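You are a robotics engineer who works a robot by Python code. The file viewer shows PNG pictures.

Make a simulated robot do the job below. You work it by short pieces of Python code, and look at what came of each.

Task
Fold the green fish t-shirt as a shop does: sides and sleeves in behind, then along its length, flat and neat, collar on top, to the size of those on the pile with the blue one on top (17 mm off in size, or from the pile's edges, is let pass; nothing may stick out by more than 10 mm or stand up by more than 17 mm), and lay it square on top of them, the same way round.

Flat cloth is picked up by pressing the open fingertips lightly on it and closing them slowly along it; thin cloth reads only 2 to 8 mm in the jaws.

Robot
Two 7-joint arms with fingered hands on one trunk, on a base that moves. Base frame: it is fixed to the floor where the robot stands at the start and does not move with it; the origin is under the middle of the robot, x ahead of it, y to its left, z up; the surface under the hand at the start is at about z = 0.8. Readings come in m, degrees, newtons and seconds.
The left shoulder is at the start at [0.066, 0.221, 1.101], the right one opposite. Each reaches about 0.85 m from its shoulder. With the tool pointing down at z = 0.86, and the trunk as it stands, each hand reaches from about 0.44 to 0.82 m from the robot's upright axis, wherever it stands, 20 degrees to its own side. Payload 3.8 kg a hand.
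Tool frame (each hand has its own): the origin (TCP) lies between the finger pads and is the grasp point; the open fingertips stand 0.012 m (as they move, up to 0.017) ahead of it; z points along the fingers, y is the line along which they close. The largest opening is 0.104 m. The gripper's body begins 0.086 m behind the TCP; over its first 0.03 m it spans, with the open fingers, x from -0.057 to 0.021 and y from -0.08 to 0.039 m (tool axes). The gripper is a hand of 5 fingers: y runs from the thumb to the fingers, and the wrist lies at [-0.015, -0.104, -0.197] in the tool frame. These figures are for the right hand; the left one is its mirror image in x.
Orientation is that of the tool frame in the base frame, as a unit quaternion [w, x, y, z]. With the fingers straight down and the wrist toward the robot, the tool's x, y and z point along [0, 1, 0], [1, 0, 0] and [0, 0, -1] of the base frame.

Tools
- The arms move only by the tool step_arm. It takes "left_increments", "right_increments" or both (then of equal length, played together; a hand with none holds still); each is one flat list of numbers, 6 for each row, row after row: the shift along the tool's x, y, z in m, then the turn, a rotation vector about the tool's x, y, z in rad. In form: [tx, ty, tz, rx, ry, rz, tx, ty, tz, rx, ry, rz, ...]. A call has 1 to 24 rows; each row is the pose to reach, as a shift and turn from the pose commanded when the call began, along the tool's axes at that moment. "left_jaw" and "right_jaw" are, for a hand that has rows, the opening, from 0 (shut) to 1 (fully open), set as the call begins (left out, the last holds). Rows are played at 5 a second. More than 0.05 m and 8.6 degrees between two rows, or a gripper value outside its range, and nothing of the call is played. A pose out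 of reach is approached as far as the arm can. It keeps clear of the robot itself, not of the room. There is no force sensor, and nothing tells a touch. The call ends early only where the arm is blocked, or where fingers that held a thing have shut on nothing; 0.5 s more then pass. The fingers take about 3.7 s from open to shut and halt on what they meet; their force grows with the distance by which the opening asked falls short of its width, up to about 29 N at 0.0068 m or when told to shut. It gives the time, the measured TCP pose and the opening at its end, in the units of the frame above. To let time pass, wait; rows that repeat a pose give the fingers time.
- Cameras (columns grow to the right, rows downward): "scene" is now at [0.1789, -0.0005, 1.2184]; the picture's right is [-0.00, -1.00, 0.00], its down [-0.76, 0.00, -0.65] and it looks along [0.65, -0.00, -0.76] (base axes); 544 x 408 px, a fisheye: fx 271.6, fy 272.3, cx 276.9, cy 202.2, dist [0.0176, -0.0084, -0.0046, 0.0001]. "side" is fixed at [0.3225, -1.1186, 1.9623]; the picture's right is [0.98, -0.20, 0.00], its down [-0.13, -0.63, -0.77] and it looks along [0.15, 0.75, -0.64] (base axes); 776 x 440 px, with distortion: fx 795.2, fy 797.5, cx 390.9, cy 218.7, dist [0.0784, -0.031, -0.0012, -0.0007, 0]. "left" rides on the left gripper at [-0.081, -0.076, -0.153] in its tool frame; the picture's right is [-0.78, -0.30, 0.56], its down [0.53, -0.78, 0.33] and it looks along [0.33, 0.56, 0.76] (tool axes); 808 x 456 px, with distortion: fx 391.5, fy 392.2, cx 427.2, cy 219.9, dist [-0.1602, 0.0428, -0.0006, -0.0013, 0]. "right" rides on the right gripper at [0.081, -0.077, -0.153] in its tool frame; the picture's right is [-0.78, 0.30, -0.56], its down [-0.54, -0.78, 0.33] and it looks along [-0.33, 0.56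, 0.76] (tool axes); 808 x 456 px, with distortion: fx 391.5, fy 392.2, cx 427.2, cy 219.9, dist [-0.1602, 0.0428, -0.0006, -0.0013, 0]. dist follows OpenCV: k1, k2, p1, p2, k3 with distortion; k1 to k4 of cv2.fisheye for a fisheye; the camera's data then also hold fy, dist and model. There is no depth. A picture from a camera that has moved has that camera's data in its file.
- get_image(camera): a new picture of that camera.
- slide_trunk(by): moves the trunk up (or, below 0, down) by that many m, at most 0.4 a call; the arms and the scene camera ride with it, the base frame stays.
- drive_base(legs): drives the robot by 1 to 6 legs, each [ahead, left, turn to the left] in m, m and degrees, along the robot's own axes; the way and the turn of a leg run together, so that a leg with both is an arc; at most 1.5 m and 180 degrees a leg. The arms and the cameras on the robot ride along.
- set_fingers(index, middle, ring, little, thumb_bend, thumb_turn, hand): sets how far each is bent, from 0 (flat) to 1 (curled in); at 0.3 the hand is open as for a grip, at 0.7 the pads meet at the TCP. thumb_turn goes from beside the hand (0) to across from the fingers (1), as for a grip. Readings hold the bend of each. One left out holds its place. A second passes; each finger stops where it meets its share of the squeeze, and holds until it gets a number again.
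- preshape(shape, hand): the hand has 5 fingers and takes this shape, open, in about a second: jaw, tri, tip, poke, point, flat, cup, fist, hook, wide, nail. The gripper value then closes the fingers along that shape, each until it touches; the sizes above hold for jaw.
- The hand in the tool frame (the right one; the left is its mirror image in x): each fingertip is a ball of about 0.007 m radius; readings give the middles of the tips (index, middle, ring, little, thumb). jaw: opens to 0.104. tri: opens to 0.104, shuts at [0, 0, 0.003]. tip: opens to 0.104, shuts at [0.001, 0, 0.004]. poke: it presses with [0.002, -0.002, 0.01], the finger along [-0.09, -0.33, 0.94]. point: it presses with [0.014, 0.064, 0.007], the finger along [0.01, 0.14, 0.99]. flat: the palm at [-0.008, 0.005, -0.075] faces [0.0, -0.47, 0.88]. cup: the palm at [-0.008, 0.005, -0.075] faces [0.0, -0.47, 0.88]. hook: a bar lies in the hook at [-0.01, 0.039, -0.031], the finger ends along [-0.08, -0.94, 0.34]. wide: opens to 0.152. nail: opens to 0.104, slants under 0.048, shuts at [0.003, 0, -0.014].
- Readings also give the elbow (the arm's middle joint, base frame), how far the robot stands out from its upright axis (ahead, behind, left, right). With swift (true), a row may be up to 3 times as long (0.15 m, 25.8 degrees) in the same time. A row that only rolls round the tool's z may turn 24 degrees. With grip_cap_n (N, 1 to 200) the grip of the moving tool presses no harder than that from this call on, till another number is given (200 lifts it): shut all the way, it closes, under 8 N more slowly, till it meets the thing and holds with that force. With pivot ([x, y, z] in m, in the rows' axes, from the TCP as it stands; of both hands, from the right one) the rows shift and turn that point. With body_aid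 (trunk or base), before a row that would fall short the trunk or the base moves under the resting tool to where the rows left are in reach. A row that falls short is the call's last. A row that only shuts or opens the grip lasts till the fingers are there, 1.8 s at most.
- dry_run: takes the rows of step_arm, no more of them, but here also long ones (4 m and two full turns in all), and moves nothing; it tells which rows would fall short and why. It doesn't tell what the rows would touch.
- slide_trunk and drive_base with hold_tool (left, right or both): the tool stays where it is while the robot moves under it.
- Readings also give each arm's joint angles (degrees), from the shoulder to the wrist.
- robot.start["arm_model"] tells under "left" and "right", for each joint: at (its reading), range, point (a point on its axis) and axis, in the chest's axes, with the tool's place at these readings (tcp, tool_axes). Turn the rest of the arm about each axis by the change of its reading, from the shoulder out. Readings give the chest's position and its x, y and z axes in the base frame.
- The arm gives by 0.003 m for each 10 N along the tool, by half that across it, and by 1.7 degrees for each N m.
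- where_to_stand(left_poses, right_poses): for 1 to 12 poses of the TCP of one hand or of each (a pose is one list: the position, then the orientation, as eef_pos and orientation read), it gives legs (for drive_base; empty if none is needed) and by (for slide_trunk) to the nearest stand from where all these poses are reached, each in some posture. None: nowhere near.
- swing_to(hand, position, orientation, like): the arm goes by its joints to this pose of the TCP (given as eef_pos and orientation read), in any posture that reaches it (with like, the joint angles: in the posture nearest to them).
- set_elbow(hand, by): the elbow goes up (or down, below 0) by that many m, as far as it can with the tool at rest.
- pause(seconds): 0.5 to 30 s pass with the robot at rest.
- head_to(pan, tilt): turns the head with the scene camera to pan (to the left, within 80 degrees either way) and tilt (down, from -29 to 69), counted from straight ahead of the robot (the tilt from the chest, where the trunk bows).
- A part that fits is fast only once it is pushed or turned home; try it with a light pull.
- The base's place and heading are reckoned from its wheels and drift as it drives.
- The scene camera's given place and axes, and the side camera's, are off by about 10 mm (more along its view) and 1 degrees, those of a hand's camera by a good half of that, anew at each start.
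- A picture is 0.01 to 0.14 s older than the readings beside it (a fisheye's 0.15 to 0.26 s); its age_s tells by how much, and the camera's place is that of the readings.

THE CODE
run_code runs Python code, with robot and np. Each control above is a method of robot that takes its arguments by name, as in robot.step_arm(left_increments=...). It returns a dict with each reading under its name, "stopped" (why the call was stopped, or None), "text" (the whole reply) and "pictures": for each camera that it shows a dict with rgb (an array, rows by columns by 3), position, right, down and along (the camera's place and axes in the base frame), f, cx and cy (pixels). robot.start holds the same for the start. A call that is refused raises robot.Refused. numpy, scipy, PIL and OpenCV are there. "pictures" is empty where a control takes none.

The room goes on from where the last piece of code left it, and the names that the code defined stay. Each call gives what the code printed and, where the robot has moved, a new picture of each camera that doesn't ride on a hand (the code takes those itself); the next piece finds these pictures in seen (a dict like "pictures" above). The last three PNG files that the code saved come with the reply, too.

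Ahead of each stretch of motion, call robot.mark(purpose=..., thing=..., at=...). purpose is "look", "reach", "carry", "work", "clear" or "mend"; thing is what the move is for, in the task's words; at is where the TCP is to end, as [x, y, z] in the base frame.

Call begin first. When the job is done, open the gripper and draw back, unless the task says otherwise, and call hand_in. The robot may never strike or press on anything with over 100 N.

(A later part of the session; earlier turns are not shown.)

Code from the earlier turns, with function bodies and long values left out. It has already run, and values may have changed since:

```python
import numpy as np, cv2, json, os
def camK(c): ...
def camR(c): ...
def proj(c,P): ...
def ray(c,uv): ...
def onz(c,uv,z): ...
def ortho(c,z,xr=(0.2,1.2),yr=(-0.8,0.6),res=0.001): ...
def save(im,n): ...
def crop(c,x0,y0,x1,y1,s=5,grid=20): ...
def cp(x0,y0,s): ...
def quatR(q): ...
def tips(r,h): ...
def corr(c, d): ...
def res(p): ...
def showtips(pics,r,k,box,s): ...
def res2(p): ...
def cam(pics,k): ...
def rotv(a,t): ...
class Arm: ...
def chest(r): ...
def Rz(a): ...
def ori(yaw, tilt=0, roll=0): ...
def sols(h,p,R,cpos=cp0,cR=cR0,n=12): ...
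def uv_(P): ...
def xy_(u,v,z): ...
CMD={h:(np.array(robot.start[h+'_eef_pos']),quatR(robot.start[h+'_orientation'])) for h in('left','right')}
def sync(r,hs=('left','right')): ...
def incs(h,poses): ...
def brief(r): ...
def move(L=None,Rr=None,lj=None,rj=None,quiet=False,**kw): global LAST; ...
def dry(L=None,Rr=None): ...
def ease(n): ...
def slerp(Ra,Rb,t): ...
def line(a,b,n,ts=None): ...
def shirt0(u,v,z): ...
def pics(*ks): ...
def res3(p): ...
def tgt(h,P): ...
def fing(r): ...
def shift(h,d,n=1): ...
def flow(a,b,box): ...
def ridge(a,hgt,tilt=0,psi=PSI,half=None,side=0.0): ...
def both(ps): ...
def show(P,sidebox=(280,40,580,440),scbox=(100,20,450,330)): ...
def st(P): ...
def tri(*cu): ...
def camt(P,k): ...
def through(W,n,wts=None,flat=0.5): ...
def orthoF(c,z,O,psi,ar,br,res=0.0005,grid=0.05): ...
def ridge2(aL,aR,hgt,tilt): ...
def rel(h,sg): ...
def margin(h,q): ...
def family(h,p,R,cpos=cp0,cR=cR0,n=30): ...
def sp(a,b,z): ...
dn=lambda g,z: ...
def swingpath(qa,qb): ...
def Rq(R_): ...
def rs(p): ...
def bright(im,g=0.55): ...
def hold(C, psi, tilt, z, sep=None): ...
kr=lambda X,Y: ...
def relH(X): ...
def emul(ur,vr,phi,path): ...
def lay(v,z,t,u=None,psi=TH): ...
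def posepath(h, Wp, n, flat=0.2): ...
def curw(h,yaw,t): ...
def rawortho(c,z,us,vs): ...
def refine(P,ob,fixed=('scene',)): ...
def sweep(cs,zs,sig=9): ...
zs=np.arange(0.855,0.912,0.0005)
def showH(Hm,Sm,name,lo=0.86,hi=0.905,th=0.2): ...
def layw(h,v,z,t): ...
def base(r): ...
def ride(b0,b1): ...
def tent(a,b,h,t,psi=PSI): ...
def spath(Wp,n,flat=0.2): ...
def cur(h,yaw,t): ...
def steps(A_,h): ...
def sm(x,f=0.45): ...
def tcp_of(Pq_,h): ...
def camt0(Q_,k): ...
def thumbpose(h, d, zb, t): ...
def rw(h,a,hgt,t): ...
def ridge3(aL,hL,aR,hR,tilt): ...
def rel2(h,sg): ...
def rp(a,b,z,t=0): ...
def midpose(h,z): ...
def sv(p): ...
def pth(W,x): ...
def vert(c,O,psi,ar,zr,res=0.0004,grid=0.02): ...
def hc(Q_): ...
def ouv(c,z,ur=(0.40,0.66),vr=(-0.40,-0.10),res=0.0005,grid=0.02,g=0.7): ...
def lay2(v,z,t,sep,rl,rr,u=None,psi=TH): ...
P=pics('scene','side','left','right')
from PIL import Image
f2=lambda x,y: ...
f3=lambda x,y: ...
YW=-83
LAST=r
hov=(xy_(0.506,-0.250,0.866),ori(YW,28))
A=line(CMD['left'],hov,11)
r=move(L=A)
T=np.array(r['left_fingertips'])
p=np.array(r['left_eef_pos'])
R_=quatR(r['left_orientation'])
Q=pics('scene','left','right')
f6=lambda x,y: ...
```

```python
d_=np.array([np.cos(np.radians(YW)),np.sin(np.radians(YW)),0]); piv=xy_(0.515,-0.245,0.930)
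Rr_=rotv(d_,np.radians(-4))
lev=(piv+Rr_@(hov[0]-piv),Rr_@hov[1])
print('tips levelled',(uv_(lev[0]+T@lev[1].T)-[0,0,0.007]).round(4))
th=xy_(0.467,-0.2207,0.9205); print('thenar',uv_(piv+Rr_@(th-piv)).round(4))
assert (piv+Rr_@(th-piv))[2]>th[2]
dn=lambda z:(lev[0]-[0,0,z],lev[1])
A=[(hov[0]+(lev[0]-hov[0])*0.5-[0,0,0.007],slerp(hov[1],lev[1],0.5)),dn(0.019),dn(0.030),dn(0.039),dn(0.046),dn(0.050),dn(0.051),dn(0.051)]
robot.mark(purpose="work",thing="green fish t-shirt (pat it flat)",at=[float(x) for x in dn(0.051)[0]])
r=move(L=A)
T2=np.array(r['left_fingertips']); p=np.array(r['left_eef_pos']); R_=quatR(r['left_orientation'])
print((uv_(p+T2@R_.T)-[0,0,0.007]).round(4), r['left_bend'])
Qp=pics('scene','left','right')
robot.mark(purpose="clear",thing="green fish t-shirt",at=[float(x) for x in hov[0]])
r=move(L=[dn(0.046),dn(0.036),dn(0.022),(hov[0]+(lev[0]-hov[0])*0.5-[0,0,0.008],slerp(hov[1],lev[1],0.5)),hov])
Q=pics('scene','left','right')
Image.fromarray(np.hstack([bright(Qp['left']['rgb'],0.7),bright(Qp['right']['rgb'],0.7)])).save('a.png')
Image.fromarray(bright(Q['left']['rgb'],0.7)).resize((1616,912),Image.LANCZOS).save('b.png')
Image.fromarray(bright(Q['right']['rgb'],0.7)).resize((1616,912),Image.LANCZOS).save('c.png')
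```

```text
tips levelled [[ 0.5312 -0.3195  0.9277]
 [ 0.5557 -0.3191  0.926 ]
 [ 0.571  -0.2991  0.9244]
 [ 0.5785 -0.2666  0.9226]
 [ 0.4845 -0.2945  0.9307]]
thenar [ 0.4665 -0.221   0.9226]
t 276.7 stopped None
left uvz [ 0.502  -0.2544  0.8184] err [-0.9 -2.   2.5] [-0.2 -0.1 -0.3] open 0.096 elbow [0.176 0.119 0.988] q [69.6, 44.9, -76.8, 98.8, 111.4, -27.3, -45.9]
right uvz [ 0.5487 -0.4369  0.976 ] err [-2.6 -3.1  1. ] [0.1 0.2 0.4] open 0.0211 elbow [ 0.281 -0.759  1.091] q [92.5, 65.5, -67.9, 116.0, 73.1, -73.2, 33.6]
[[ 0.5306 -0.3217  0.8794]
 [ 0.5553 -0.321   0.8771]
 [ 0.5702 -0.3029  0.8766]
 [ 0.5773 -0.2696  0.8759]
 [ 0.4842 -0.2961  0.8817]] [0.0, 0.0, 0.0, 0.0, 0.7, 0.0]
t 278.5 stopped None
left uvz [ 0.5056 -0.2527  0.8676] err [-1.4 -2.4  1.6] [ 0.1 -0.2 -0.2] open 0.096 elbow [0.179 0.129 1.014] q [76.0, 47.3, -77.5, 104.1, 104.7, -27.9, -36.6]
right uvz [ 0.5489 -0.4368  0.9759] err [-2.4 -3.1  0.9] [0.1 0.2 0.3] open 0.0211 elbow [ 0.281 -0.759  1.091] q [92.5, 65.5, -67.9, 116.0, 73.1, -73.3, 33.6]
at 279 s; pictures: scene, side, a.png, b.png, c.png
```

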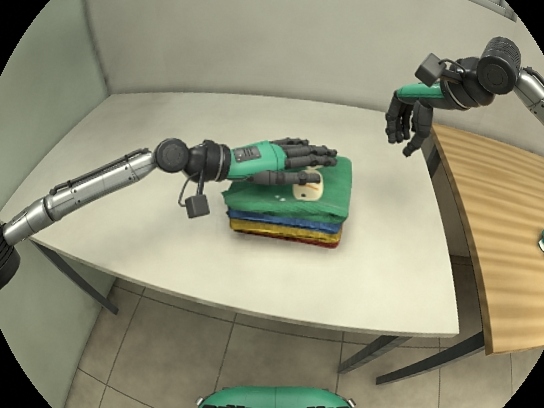

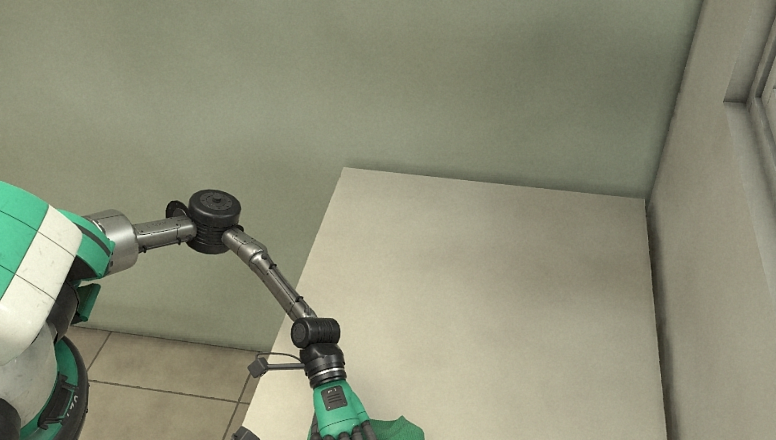

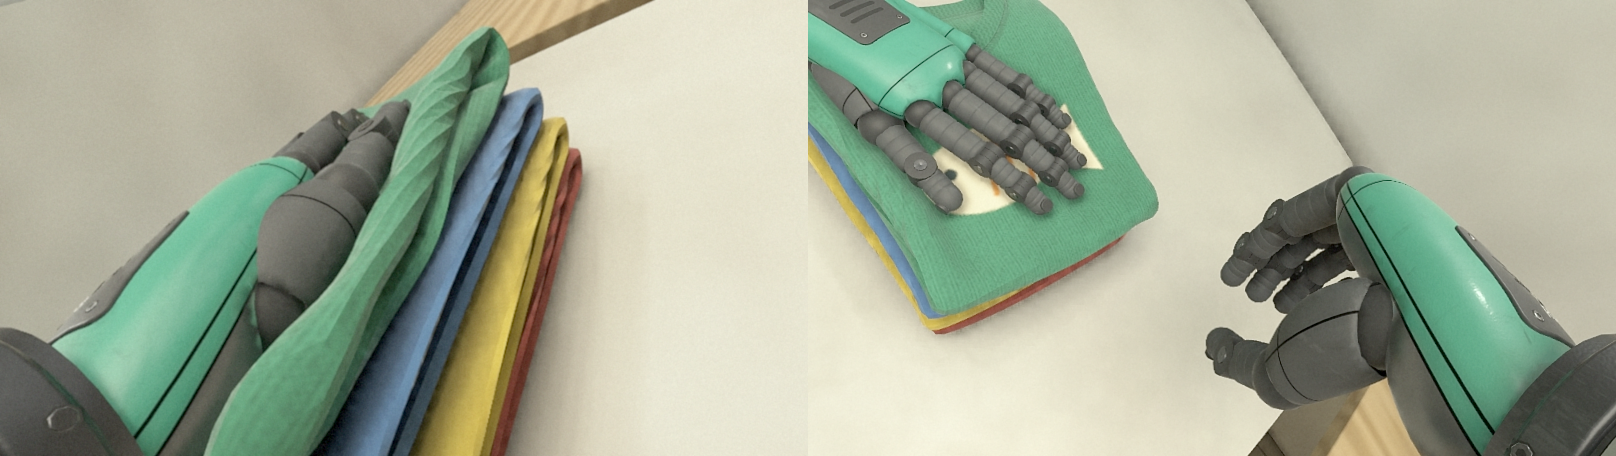

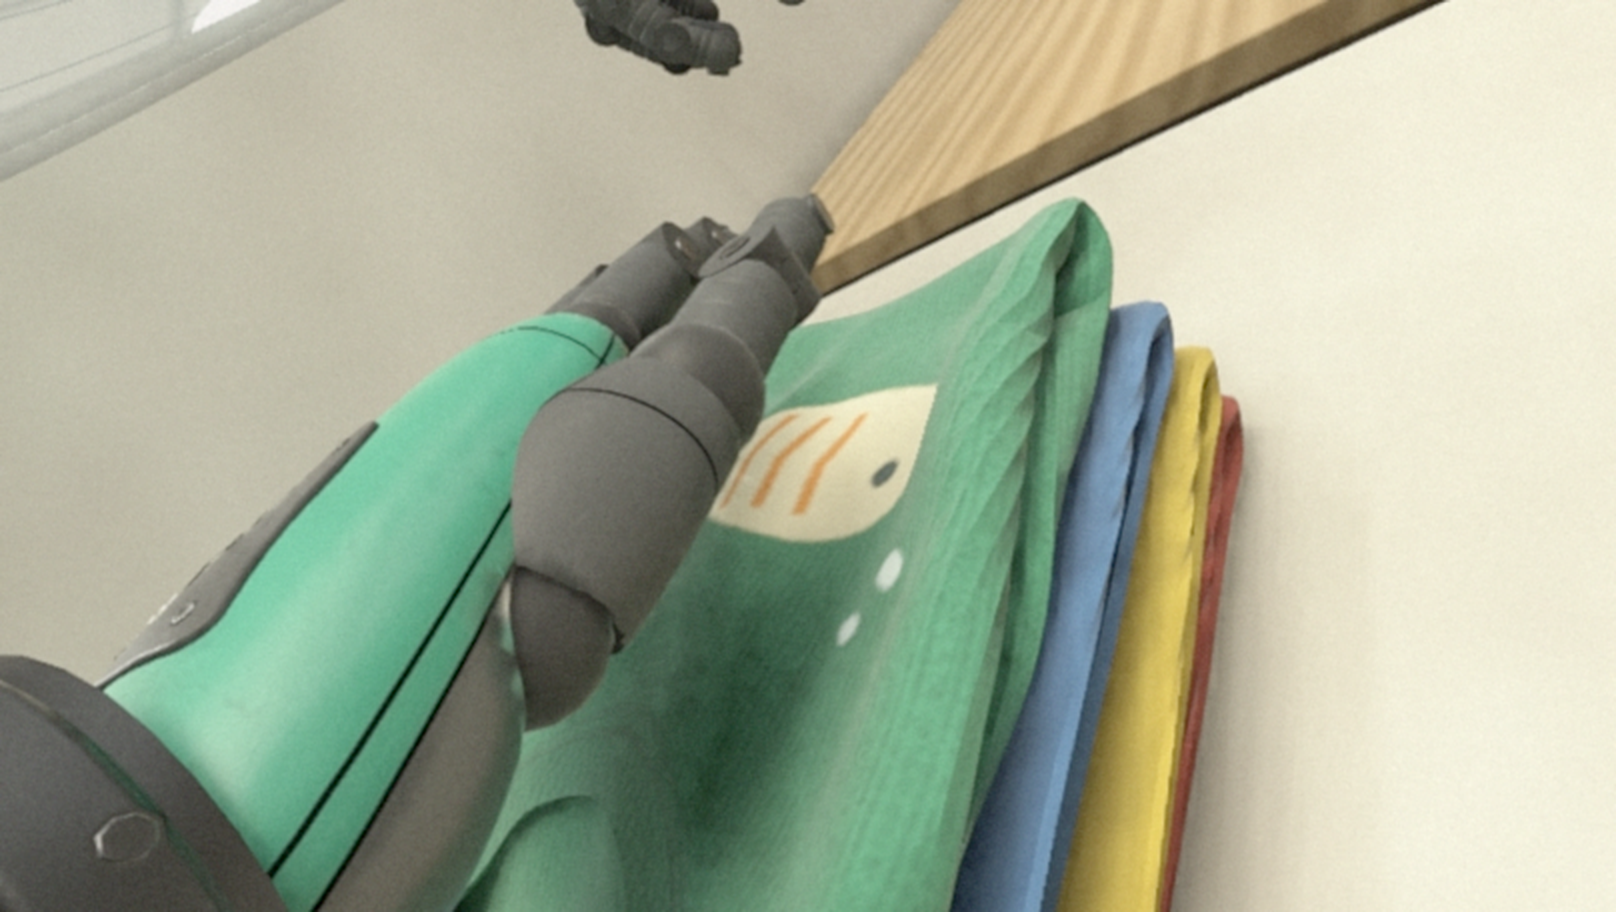

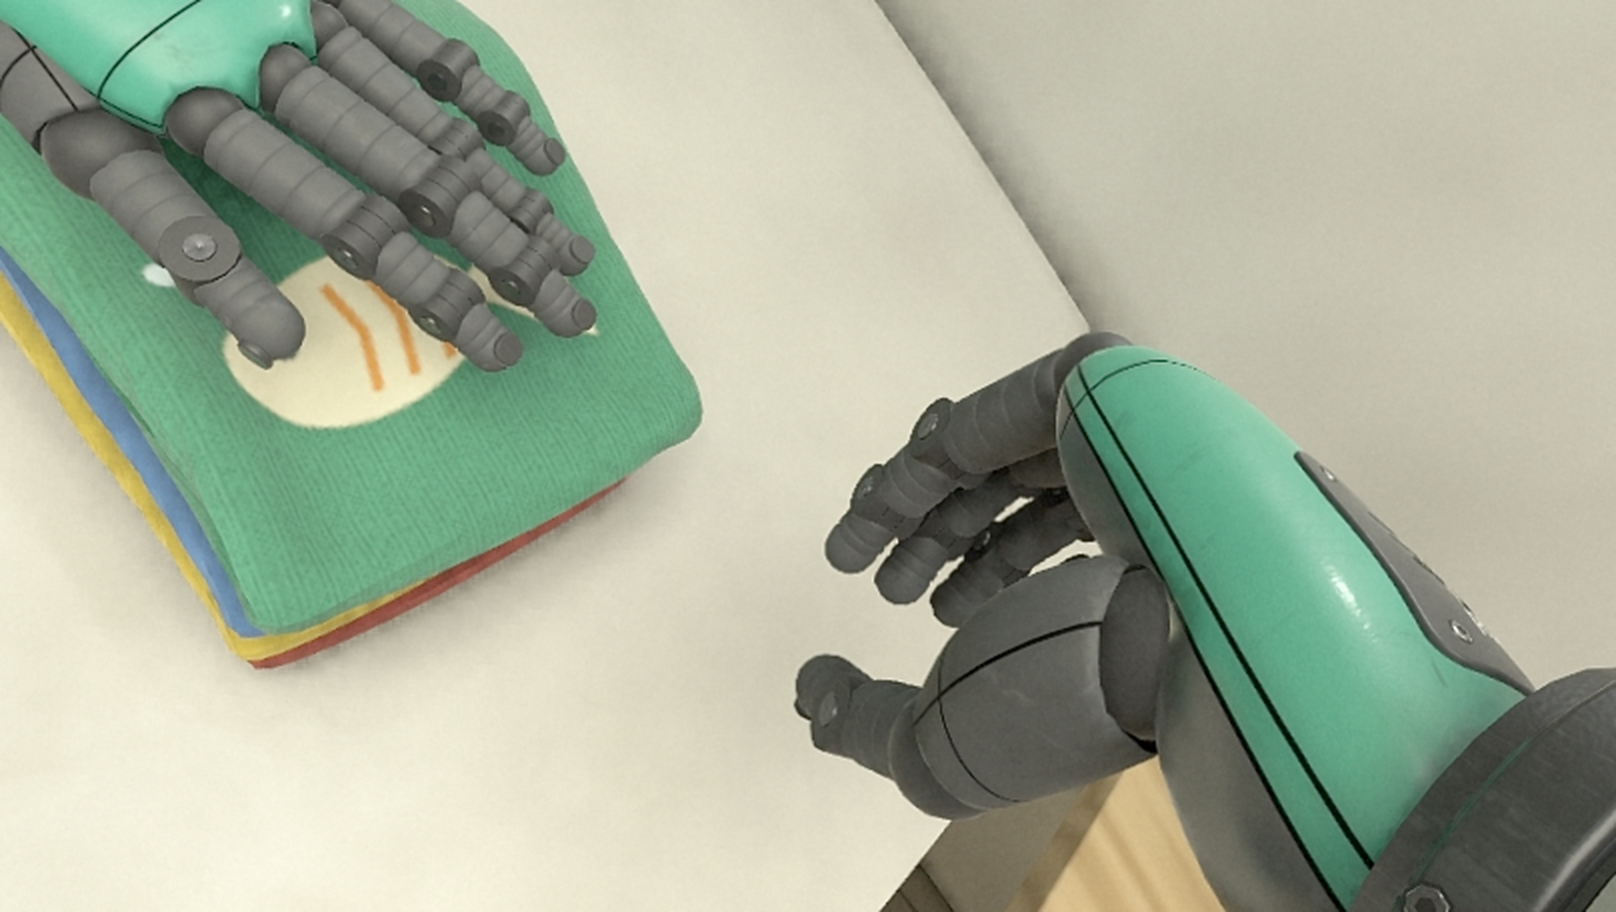

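```python
Qh2=Q
end=(np.array([0.46113049,-0.27413076,0.975]),ori(-35,0))
robot.mark(purpose="clear",thing="green fish t-shirt",at=[float(x) for x in end[0]])
A=line(CMD['left'],end,11); print(steps(A,'left'))
r=move(L=A)
P0=P
P=pics('scene','side','left','right')
Image.fromarray(bright(P['left']['rgb'],0.7)).resize((1616,912),Image.LANCZOS).save('a.png')
Image.fromarray(bright(P['right']['rgb'],0.7)).resize((1616,912),Image.LANCZOS).save('b.png')
Image.fromarray(bright(P['scene']['rgb'][130:260,205:365],0.7)).resize((1600,1300),Image.LANCZOS).save('c.png')
```

```text
(np.float64(0.0286), np.float64(7.8))
t 281.2 stopped None
left uvz [ 0.5307 -0.0856  0.9777] err [-0.3 -2.7  2.7] [ 0.2 -0.2 -0.1] open 0.096 elbow [0.172 0.148 1.123] q [106.9, 52.9, -84.6, 104.6, 77.1, -66.6, 31.4]
right uvz [ 0.5489 -0.4369  0.9759] err [-2.4 -3.2  0.9] [0.1 0.2 0.3] open 0.0211 elbow [ 0.282 -0.759  1.089] q [92.7, 65.5, -67.7, 116.1, 73.3, -73.5, 33.6]
at 281 s; pictures: scene, side, a.png, b.png, c.png
```

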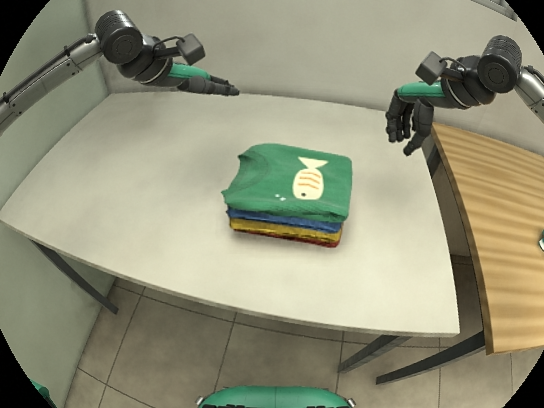

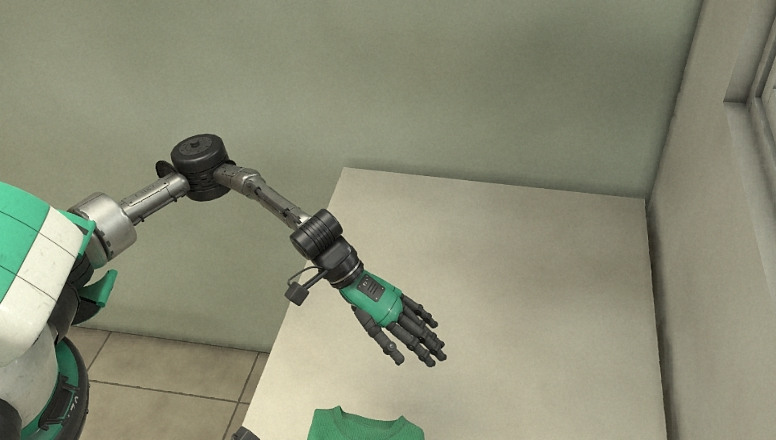

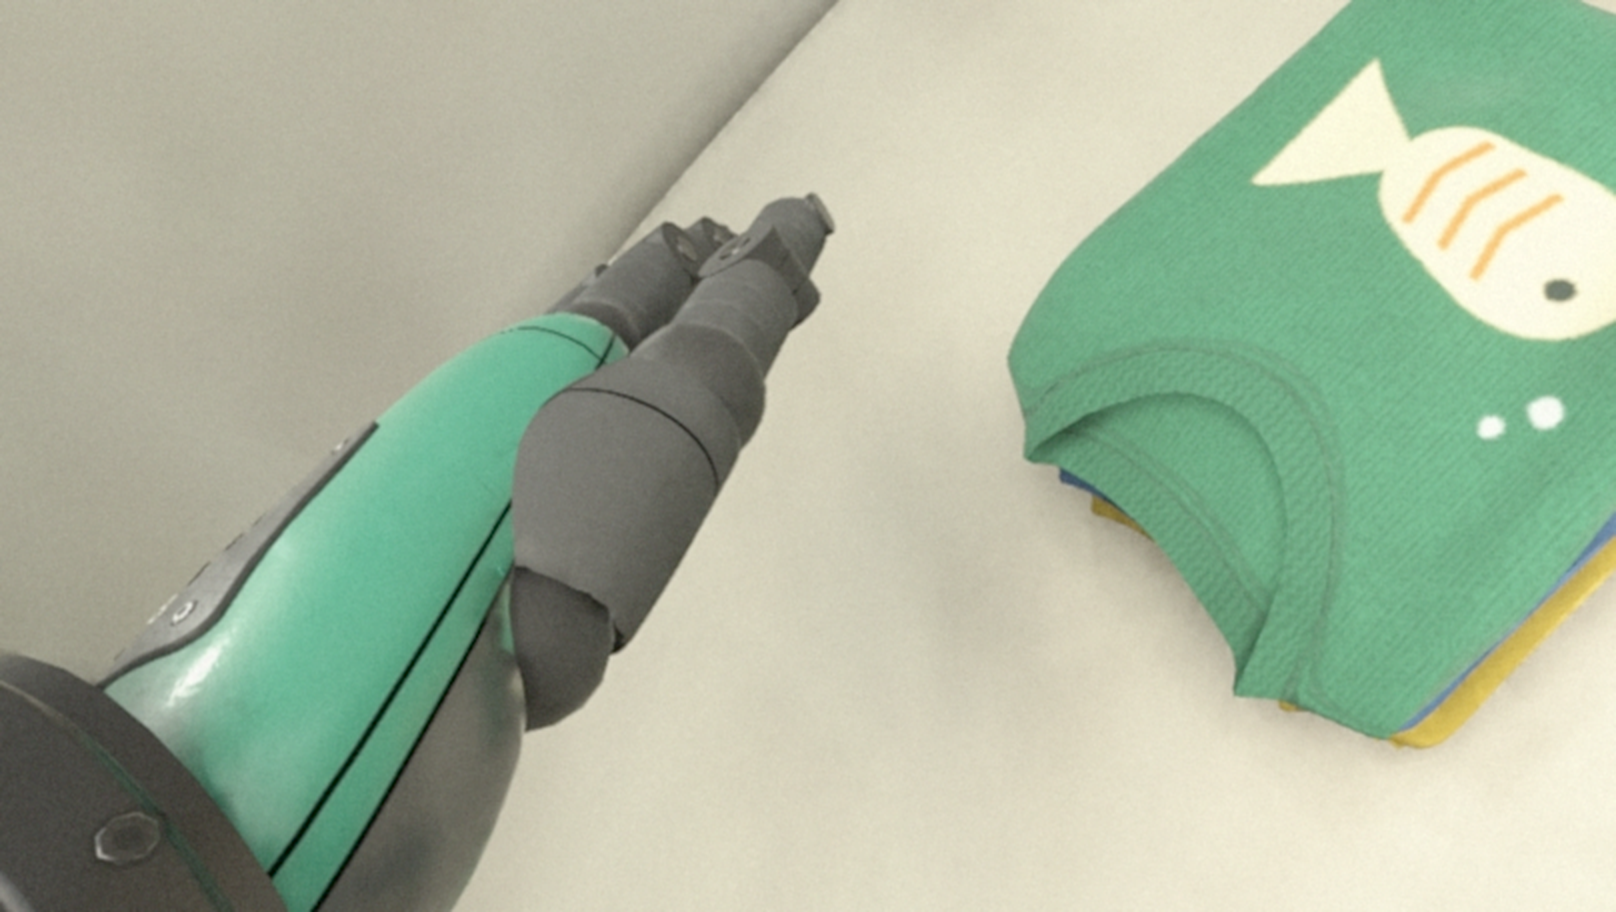

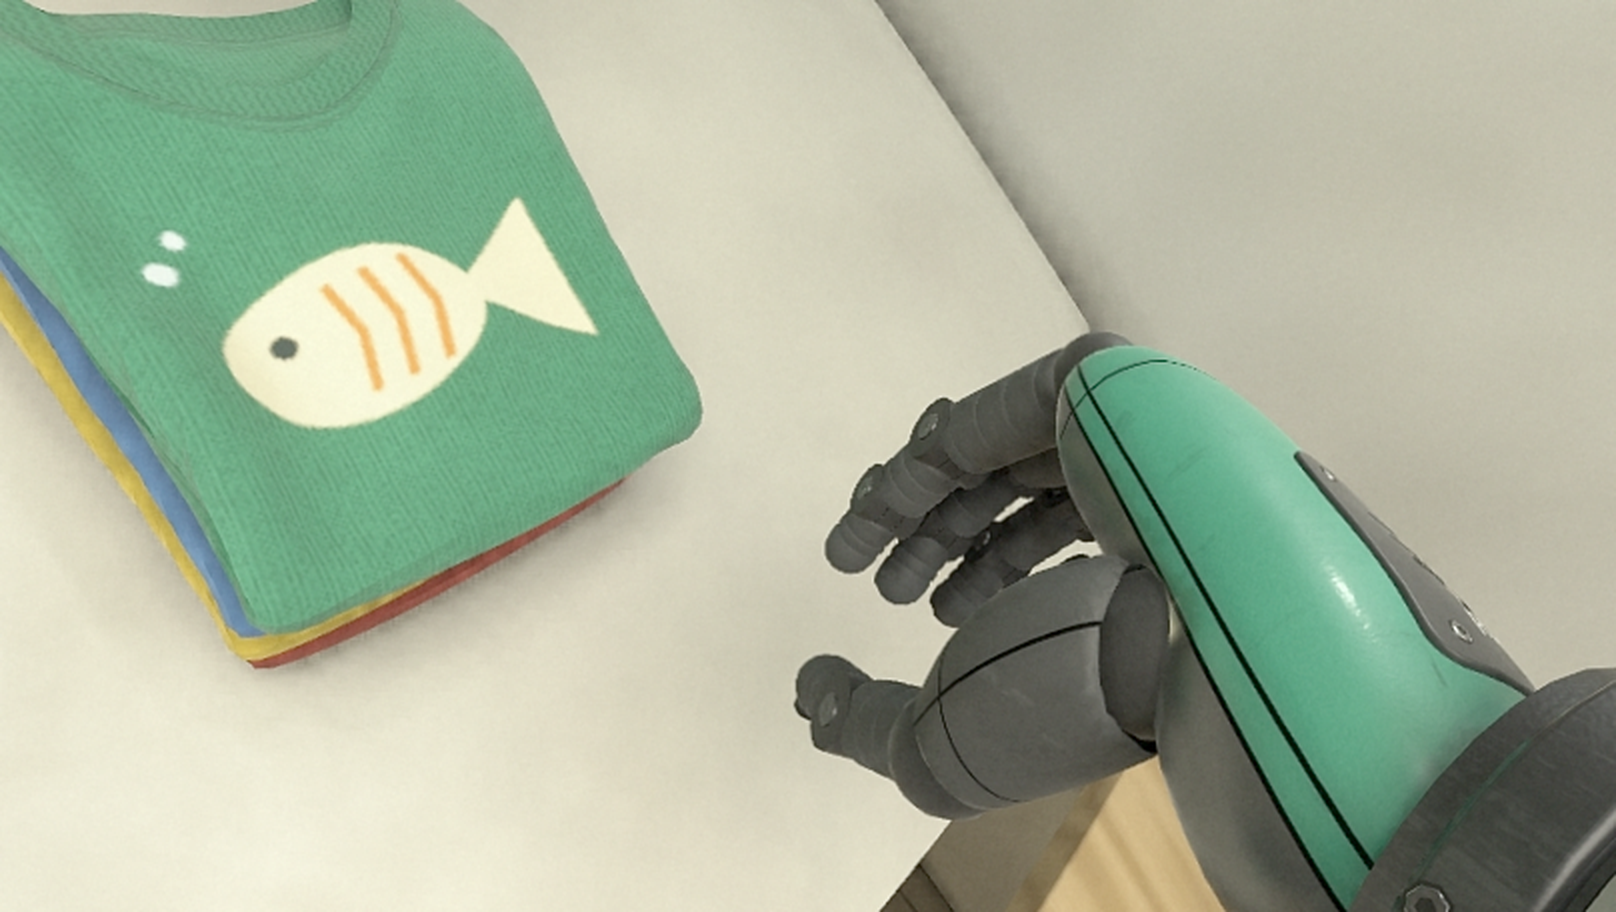

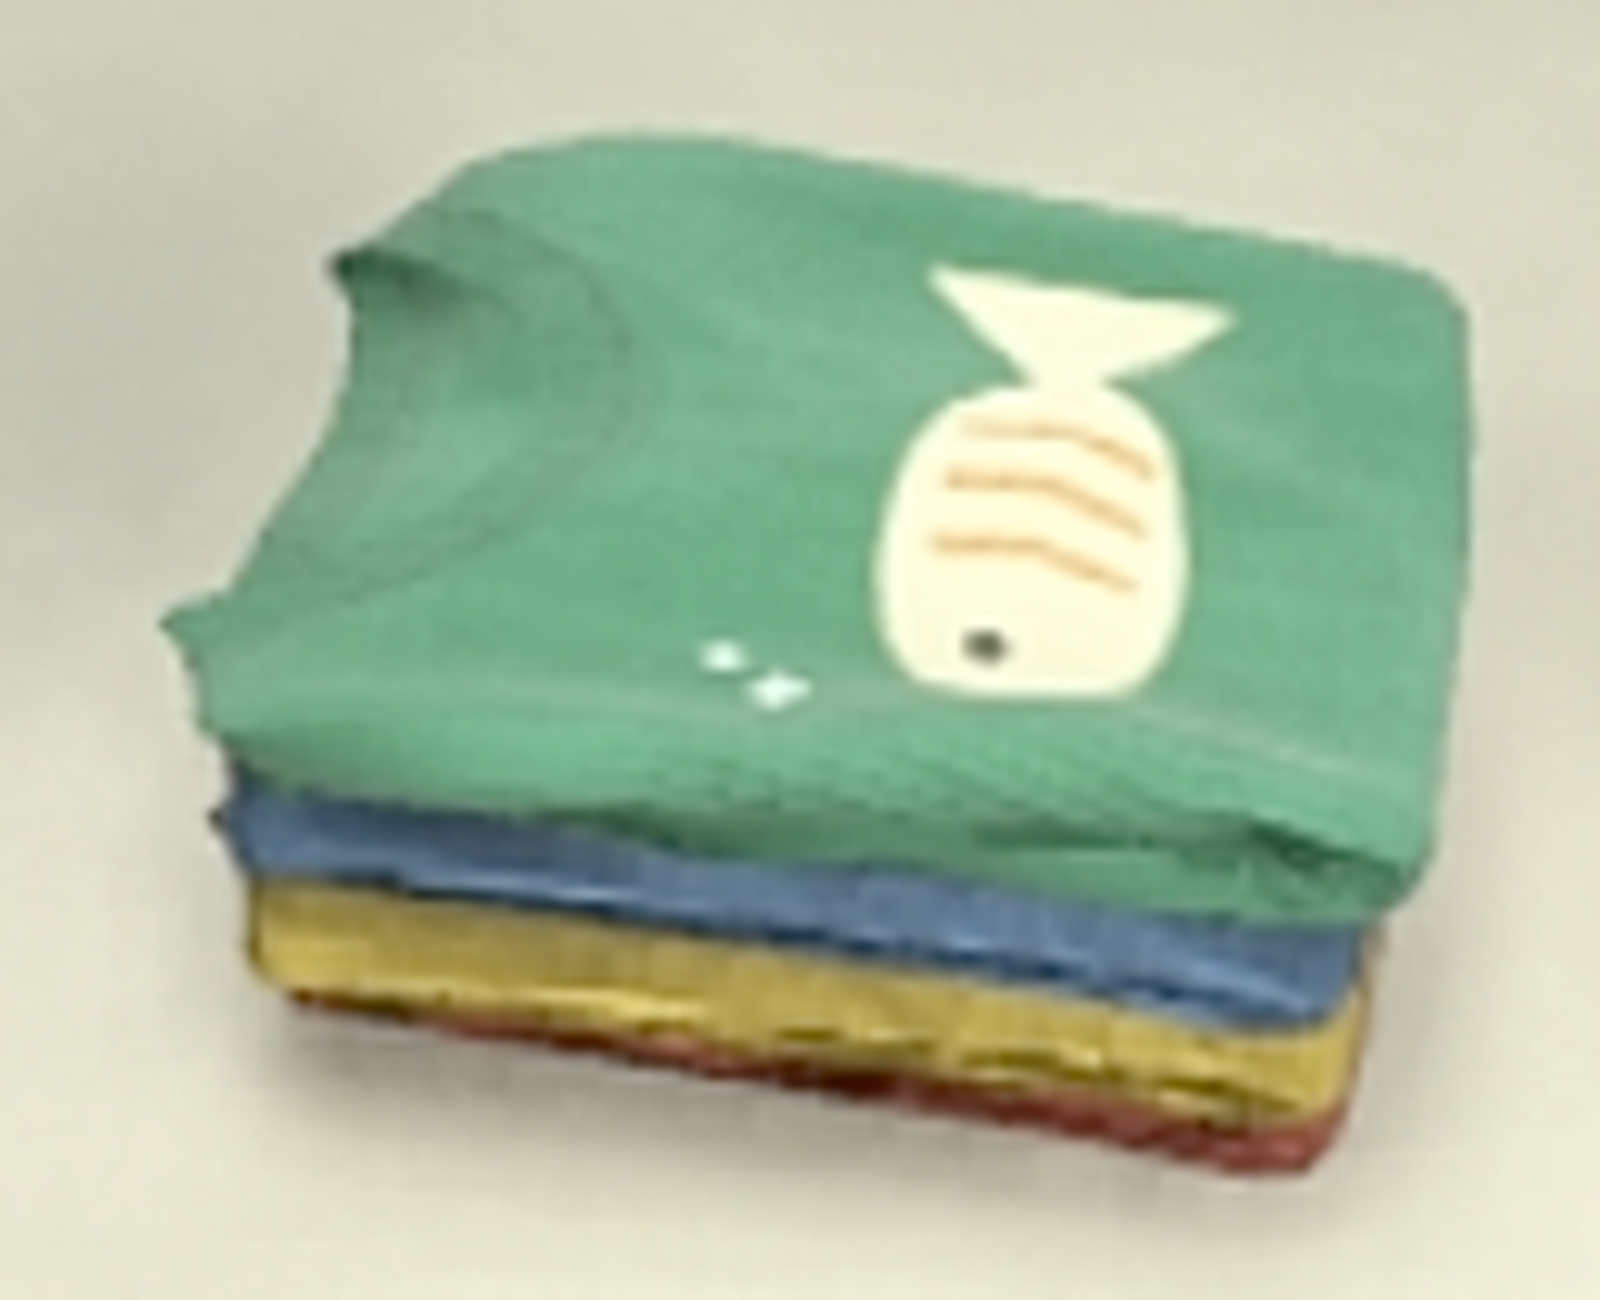

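```python
f10=lambda x,y:np.array([205+(x+.5)/10-.5,130+(y+.5)/10-.5])
ob={'eye':{'left':f2(1560,290),'right':f2(285,348),'scene':f10(986,647)},
'tailC':{'left':f2(1251,183),'right':f2(518,197),'scene':f10(925,265)},
'tailF':{'left':f2(1377,59),'right':f2(599,335),'scene':f10(1240,320)},
'b1':{'left':f2(1491,427),'right':f2(173,241),'scene':f10(723,658)},
'b2':{'left':f2(1546,412),'right':f2(161,275),'scene':f10(777,690)},
's1a':{'left':f2(1408,220),'right':f2(402,256)},'s1b':{'left':f2(1491,145),'right':f2(451,355)},
's2a':{'left':f2(1443,247),'right':f2(364,269)},'s2b':{'left':f2(1523,172),'right':f2(415,372)},
's3a':{'left':f2(1476,277),'right':f2(327,287)},'s3b':{'left':f2(1559,197),'right':f2(379,388)}}
C=refine(P,ob)
Hm,Sm=sweep([C['left'],C['right']],zs)
showH(Hm,Sm,'a.png')
save(np.hstack([ouv(C['left'],0.878),ouv(C['right'],0.878)]),'b.png')
# near ridge: upper bound from its occluding contour in the low left view
c=camt(Qh2,'left'); print([k for k in c])
cp=np.array(c['position'])
from scipy.optimize import least_squares
for px in [(1078,200),(1030,225),(975,300),(937,385),(920,440)]:
    out=[]
    for u in(0.455,0.462,0.470):
        f=least_squares(lambda x:proj(c,xy_(u,x[0],x[1]))-f2(*px),[-0.3,0.88]); out.append((u,)+tuple(f.x.round(4)))
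    print(px,[tuple(float(a) for a in o) for o in out])
```

```text
cost 8.1
eye [ 0.4911 -0.2798  0.8806]
tailC [ 0.5872 -0.2569  0.8856]
tailF [ 0.5848 -0.3185  0.8859]
b1 [ 0.478  -0.2355  0.8823]
b2 [ 0.4704 -0.2466  0.8848]
s1a [ 0.5343 -0.2692  0.8926]
s1b [ 0.5331 -0.3053  0.8884]
s2a [ 0.5216 -0.2685  0.8906]
s2b [ 0.5215 -0.3045  0.8842]
s3a [ 0.5098 -0.268   0.886 ]
s3b [ 0.5095 -0.3039  0.8816]
pcts [0.8625 0.8835 0.888  0.8915 0.9035 0.9115]
['position', 'right', 'down', 'along', 'f', 'cx', 'cy', 'fy', 'dist', 'model', 'age_s', 'rgb']
(1078, 200) [(0.455, -0.3615, 0.8832), (0.462, -0.3767, 0.8765), (0.47, -0.394, 0.869)]
(1030, 225) [(0.455, -0.332, 0.8955), (0.462, -0.3448, 0.8899), (0.47, -0.3594, 0.8835)]
(975, 300) [(0.455, -0.2956, 0.9019), (0.462, -0.3054, 0.8967), (0.47, -0.3167, 0.8909)]
(937, 385) [(0.455, -0.27, 0.9023), (0.462, -0.2778, 0.8972), (0.47, -0.2866, 0.8914)]
(920, 440) [(0.455, -0.2574, 0.901), (0.462, -0.2641, 0.8958), (0.47, -0.2718, 0.8898)]
at 281 s; pictures: a.png, b.png
```

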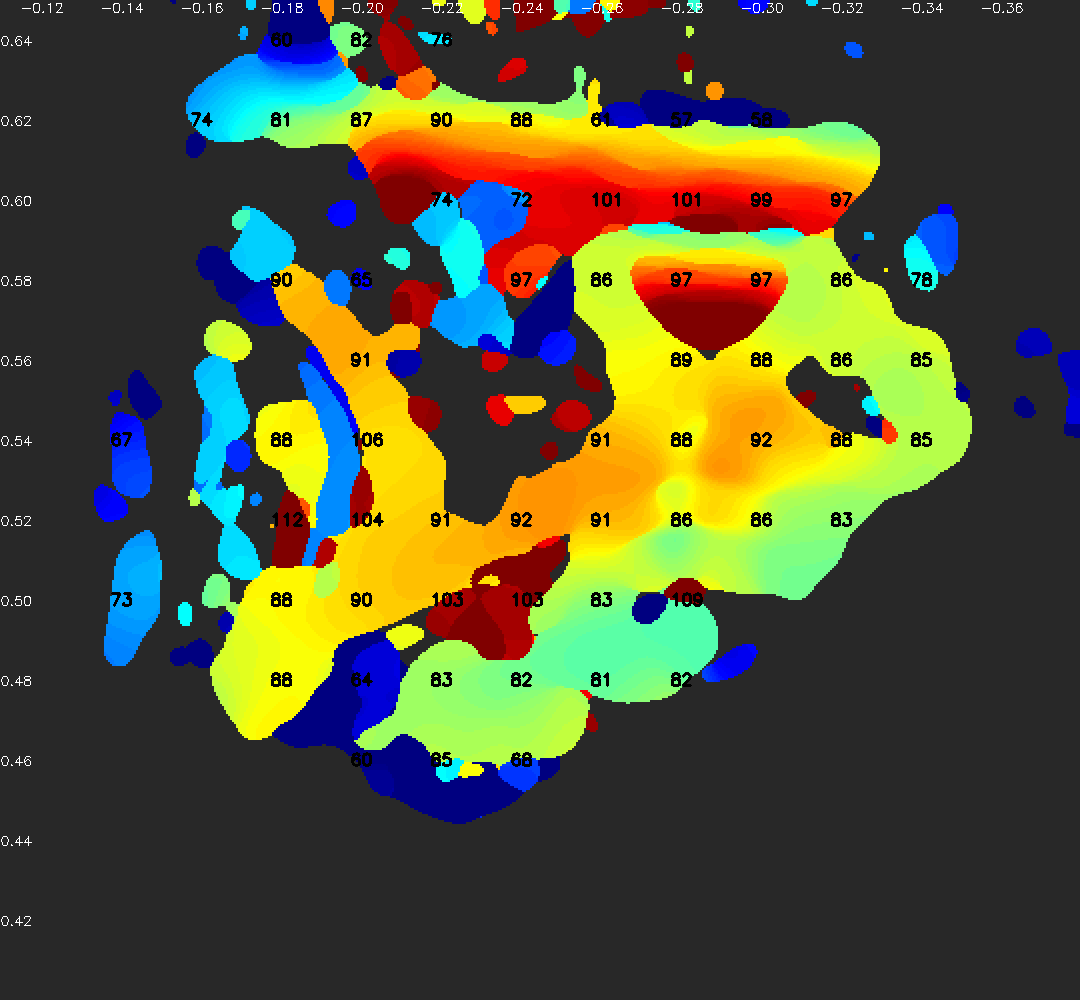

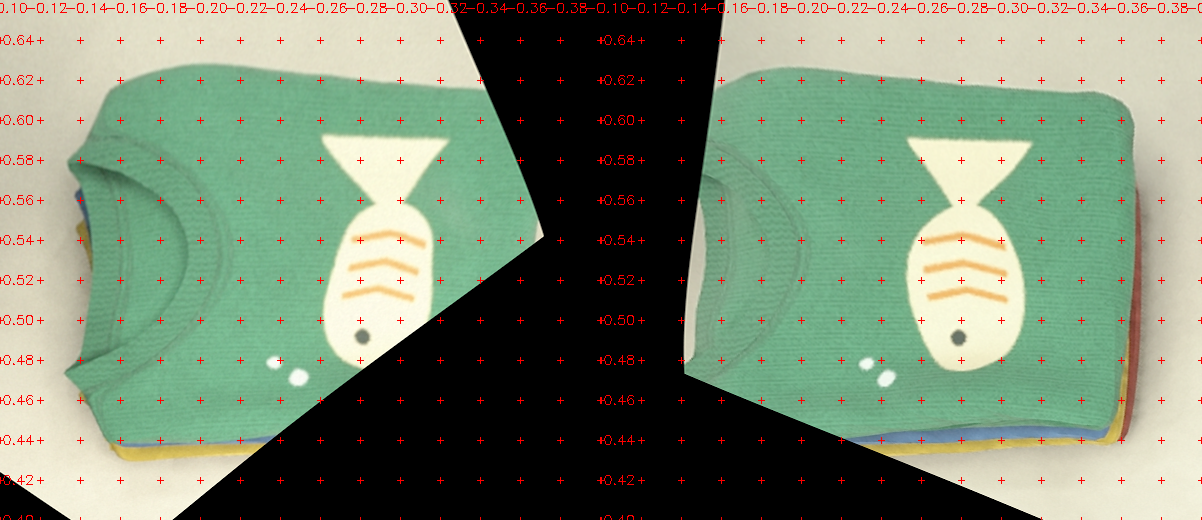

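```python
X=xy_(0.4911,-0.2798,0.8806); print('eye check',proj(camt(Qh2,'left'),X),f2(884,473))
T=np.array(LAST['left_fingertips']); print(T)
Y2=-99; R2=ori(Y2,25)
mid=(T[0]+T[1])/2
def pz(u,v,z): return (xy_(u,v,z+0.007)-R2@mid-np.array([-0.0012,-0.0023,0.002]),R2)
h2=pz(0.470,-0.324,0.915)
print('tcp',uv_(h2[0]).round(4)); print((uv_(h2[0]+T@R2.T)-[0,0,0.007]).round(4))
# thenar, in the tool frame, from the hover measurement
th_t=hov[1].T@(xy_(0.467,-0.2207,0.9205)-hov[0]); pl=pz(0.470,-0.324,0.874)
print('pressed: thenar',uv_(pl[0]+R2@th_t).round(4),'palm',uv_(pl[0]+R2@np.array([0.008,0.005,-0.075])).round(4),'cam',uv_(pl[0]+R2@np.array([-0.081,-0.076,-0.153])).round(3),'wrist',uv_(pl[0]+R2@np.array([0.015,-0.104,-0.197])).round(3))
A=line(CMD['left'],h2,14,ts=[0.6*t+0.4*(0.5-0.5*np.cos(np.pi*t)) for t in np.arange(1,13)/12])
A+=[pz(0.470,-0.324,z) for z in(0.902,0.891,0.883,0.877)]+[pz(0.469,-0.324,0.874),pz(0.467,-0.324,0.874),pz(0.466,-0.324,0.874)]
print(len(A),steps(A,'left'))
print('lowest tip on the way',[round(float((a[0]+T@a[1].T)[:,2].min()-0.007),3) for a in A])
r=dry(L=A)
```

```text
eye check [443.31162972 230.12136678] [441.75 236.25]
[[-0.0117  0.096  -0.025 ]
 [ 0.0106  0.1056 -0.0199]
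 [ 0.0314  0.0948 -0.0197]
 [ 0.0552  0.0749 -0.0356]
 [-0.0403  0.0572 -0.0483]]
tcp [ 0.4526 -0.2415  0.8571]
[[ 0.4582 -0.3186  0.9133]
 [ 0.4823 -0.3242  0.9127]
 [ 0.5005 -0.3102  0.908 ]
 [ 0.5182 -0.2807  0.914 ]
 [ 0.4203 -0.2811  0.918 ]]
pressed: thenar [ 0.4238 -0.2054  0.8728] palm [ 0.4544 -0.2132  0.8861] cam [ 0.344 -0.129  0.923] wrist [ 0.428 -0.065  0.951]
19 (np.float64(0.0216), np.float64(6.9))
lowest tip on the way [0.983, 0.977, 0.97, 0.962, 0.955, 0.947, 0.939, 0.931, 0.924, 0.918, 0.912, 0.908, 0.895, 0.884, 0.876, 0.87, 0.867, 0.867, 0.867]
every row is in reach
left fingertips at the last pose, as now bent (base frame): [[0.302, -0.466, 0.881], [0.322, -0.481, 0.88], [0.345, -0.475, 0.876], [0.372, -0.454, 0.882], [0.281, -0.417, 0.885]]
at 281 s; pictures: scene, side
```

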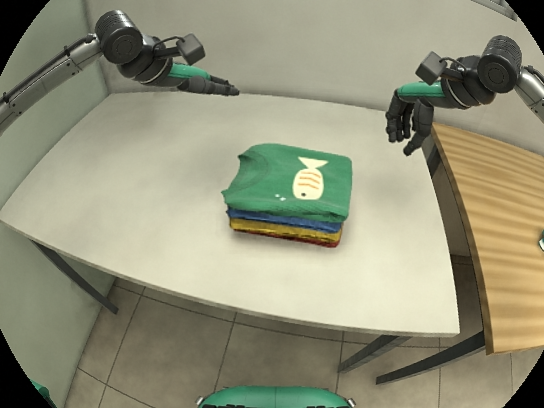

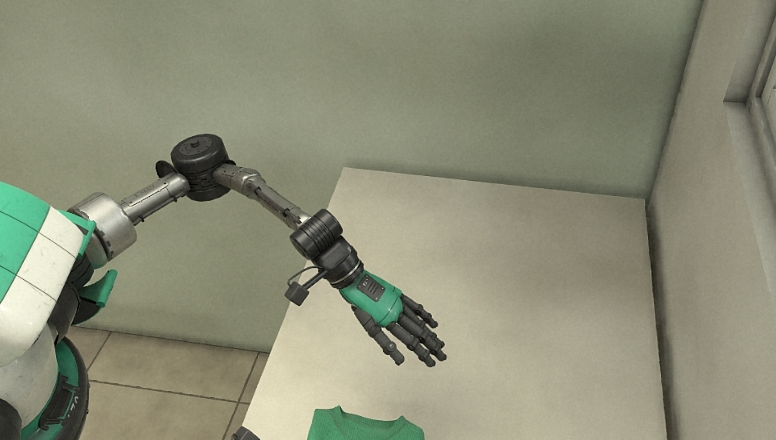

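```python
robot.mark(purpose="work",thing="green fish t-shirt (pat its near side fold flat)",at=[float(x) for x in A[-1][0]])
r=move(L=A)
T2=np.array(r['left_fingertips']); p=np.array(r['left_eef_pos']); R_=quatR(r['left_orientation'])
print((uv_(p+T2@R_.T)-[0,0,0.007]).round(4), r['left_bend'])
Qp2=pics('left','right')
robot.mark(purpose="clear",thing="green fish t-shirt",at=[float(x) for x in end[0]])
up=pz(0.466,-0.324,0.918)
B=[pz(0.466,-0.324,z) for z in(0.879,0.889,0.903)]+[up]+line(up,end,12,ts=[0.6*t+0.4*(0.5-0.5*np.cos(np.pi*t)) for t in np.arange(1,13)/12])
r=move(L=B)
P1=P
P=pics('scene','side','left','right')
Image.fromarray(np.vstack([np.hstack([bright(Qp2['left']['rgb'],0.7),bright(Qp2['right']['rgb'],0.7)]),np.hstack([bright(P['left']['rgb'],0.7),bright(P['right']['rgb'],0.7)])])).save('a.png')
cr=lambda PP:np.array(Image.fromarray(bright(PP['scene']['rgb'][135:255,212:362],0.7)).resize((900,720),Image.LANCZOS))
Image.fromarray(np.hstack([cr(P1),cr(P)])).save('b.png')
save(np.hstack([ouv(camt(P1,'right'),0.878),ouv(camt(P,'right'),0.878),ouv(camt(P,'left'),0.878)]),'c.png')
```

```text
t 285.4 stopped None
left uvz [ 0.4487 -0.2435  0.8184] err [-0.7 -1.9  2.3] [-0. -0. -0.] open 0.0 elbow [0.163 0.131 0.995] q [69.6, 48.6, -75.8, 102.2, 119.8, -40.3, -62.5]
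right uvz [ 0.5488 -0.4368  0.9759] err [-2.5 -3.   0.9] [0.1 0.2 0.4] open 0.0211 elbow [ 0.28  -0.759  1.091] q [92.5, 65.5, -67.9, 116.0, 73.1, -73.2, 33.6]
[[ 0.4544 -0.3214  0.8729]
 [ 0.4785 -0.3275  0.8746]
 [ 0.4983 -0.3122  0.8744]
 [ 0.5142 -0.2828  0.8754]
 [ 0.4164 -0.283   0.8794]] [0.0, 0.0, 0.0, 0.01, 0.7, 0.0]
t 289.9 stopped None
left uvz [ 0.5309 -0.0857  0.9762] err [-0.2 -2.9  1.2] [ 0.1 -0.2 -0.3] open 0.096 elbow [0.171 0.147 1.123] q [106.3, 53.0, -84.7, 104.7, 76.8, -66.0, 31.2]
right uvz [ 0.5489 -0.4368  0.9759] err [-2.4 -3.1  0.9] [0.1 0.2 0.3] open 0.0211 elbow [ 0.28  -0.759  1.091] q [92.3, 65.5, -68.0, 116.0, 73.0, -73.1, 33.6]
at 290 s; pictures: scene, side, a.png, b.png, c.png
```

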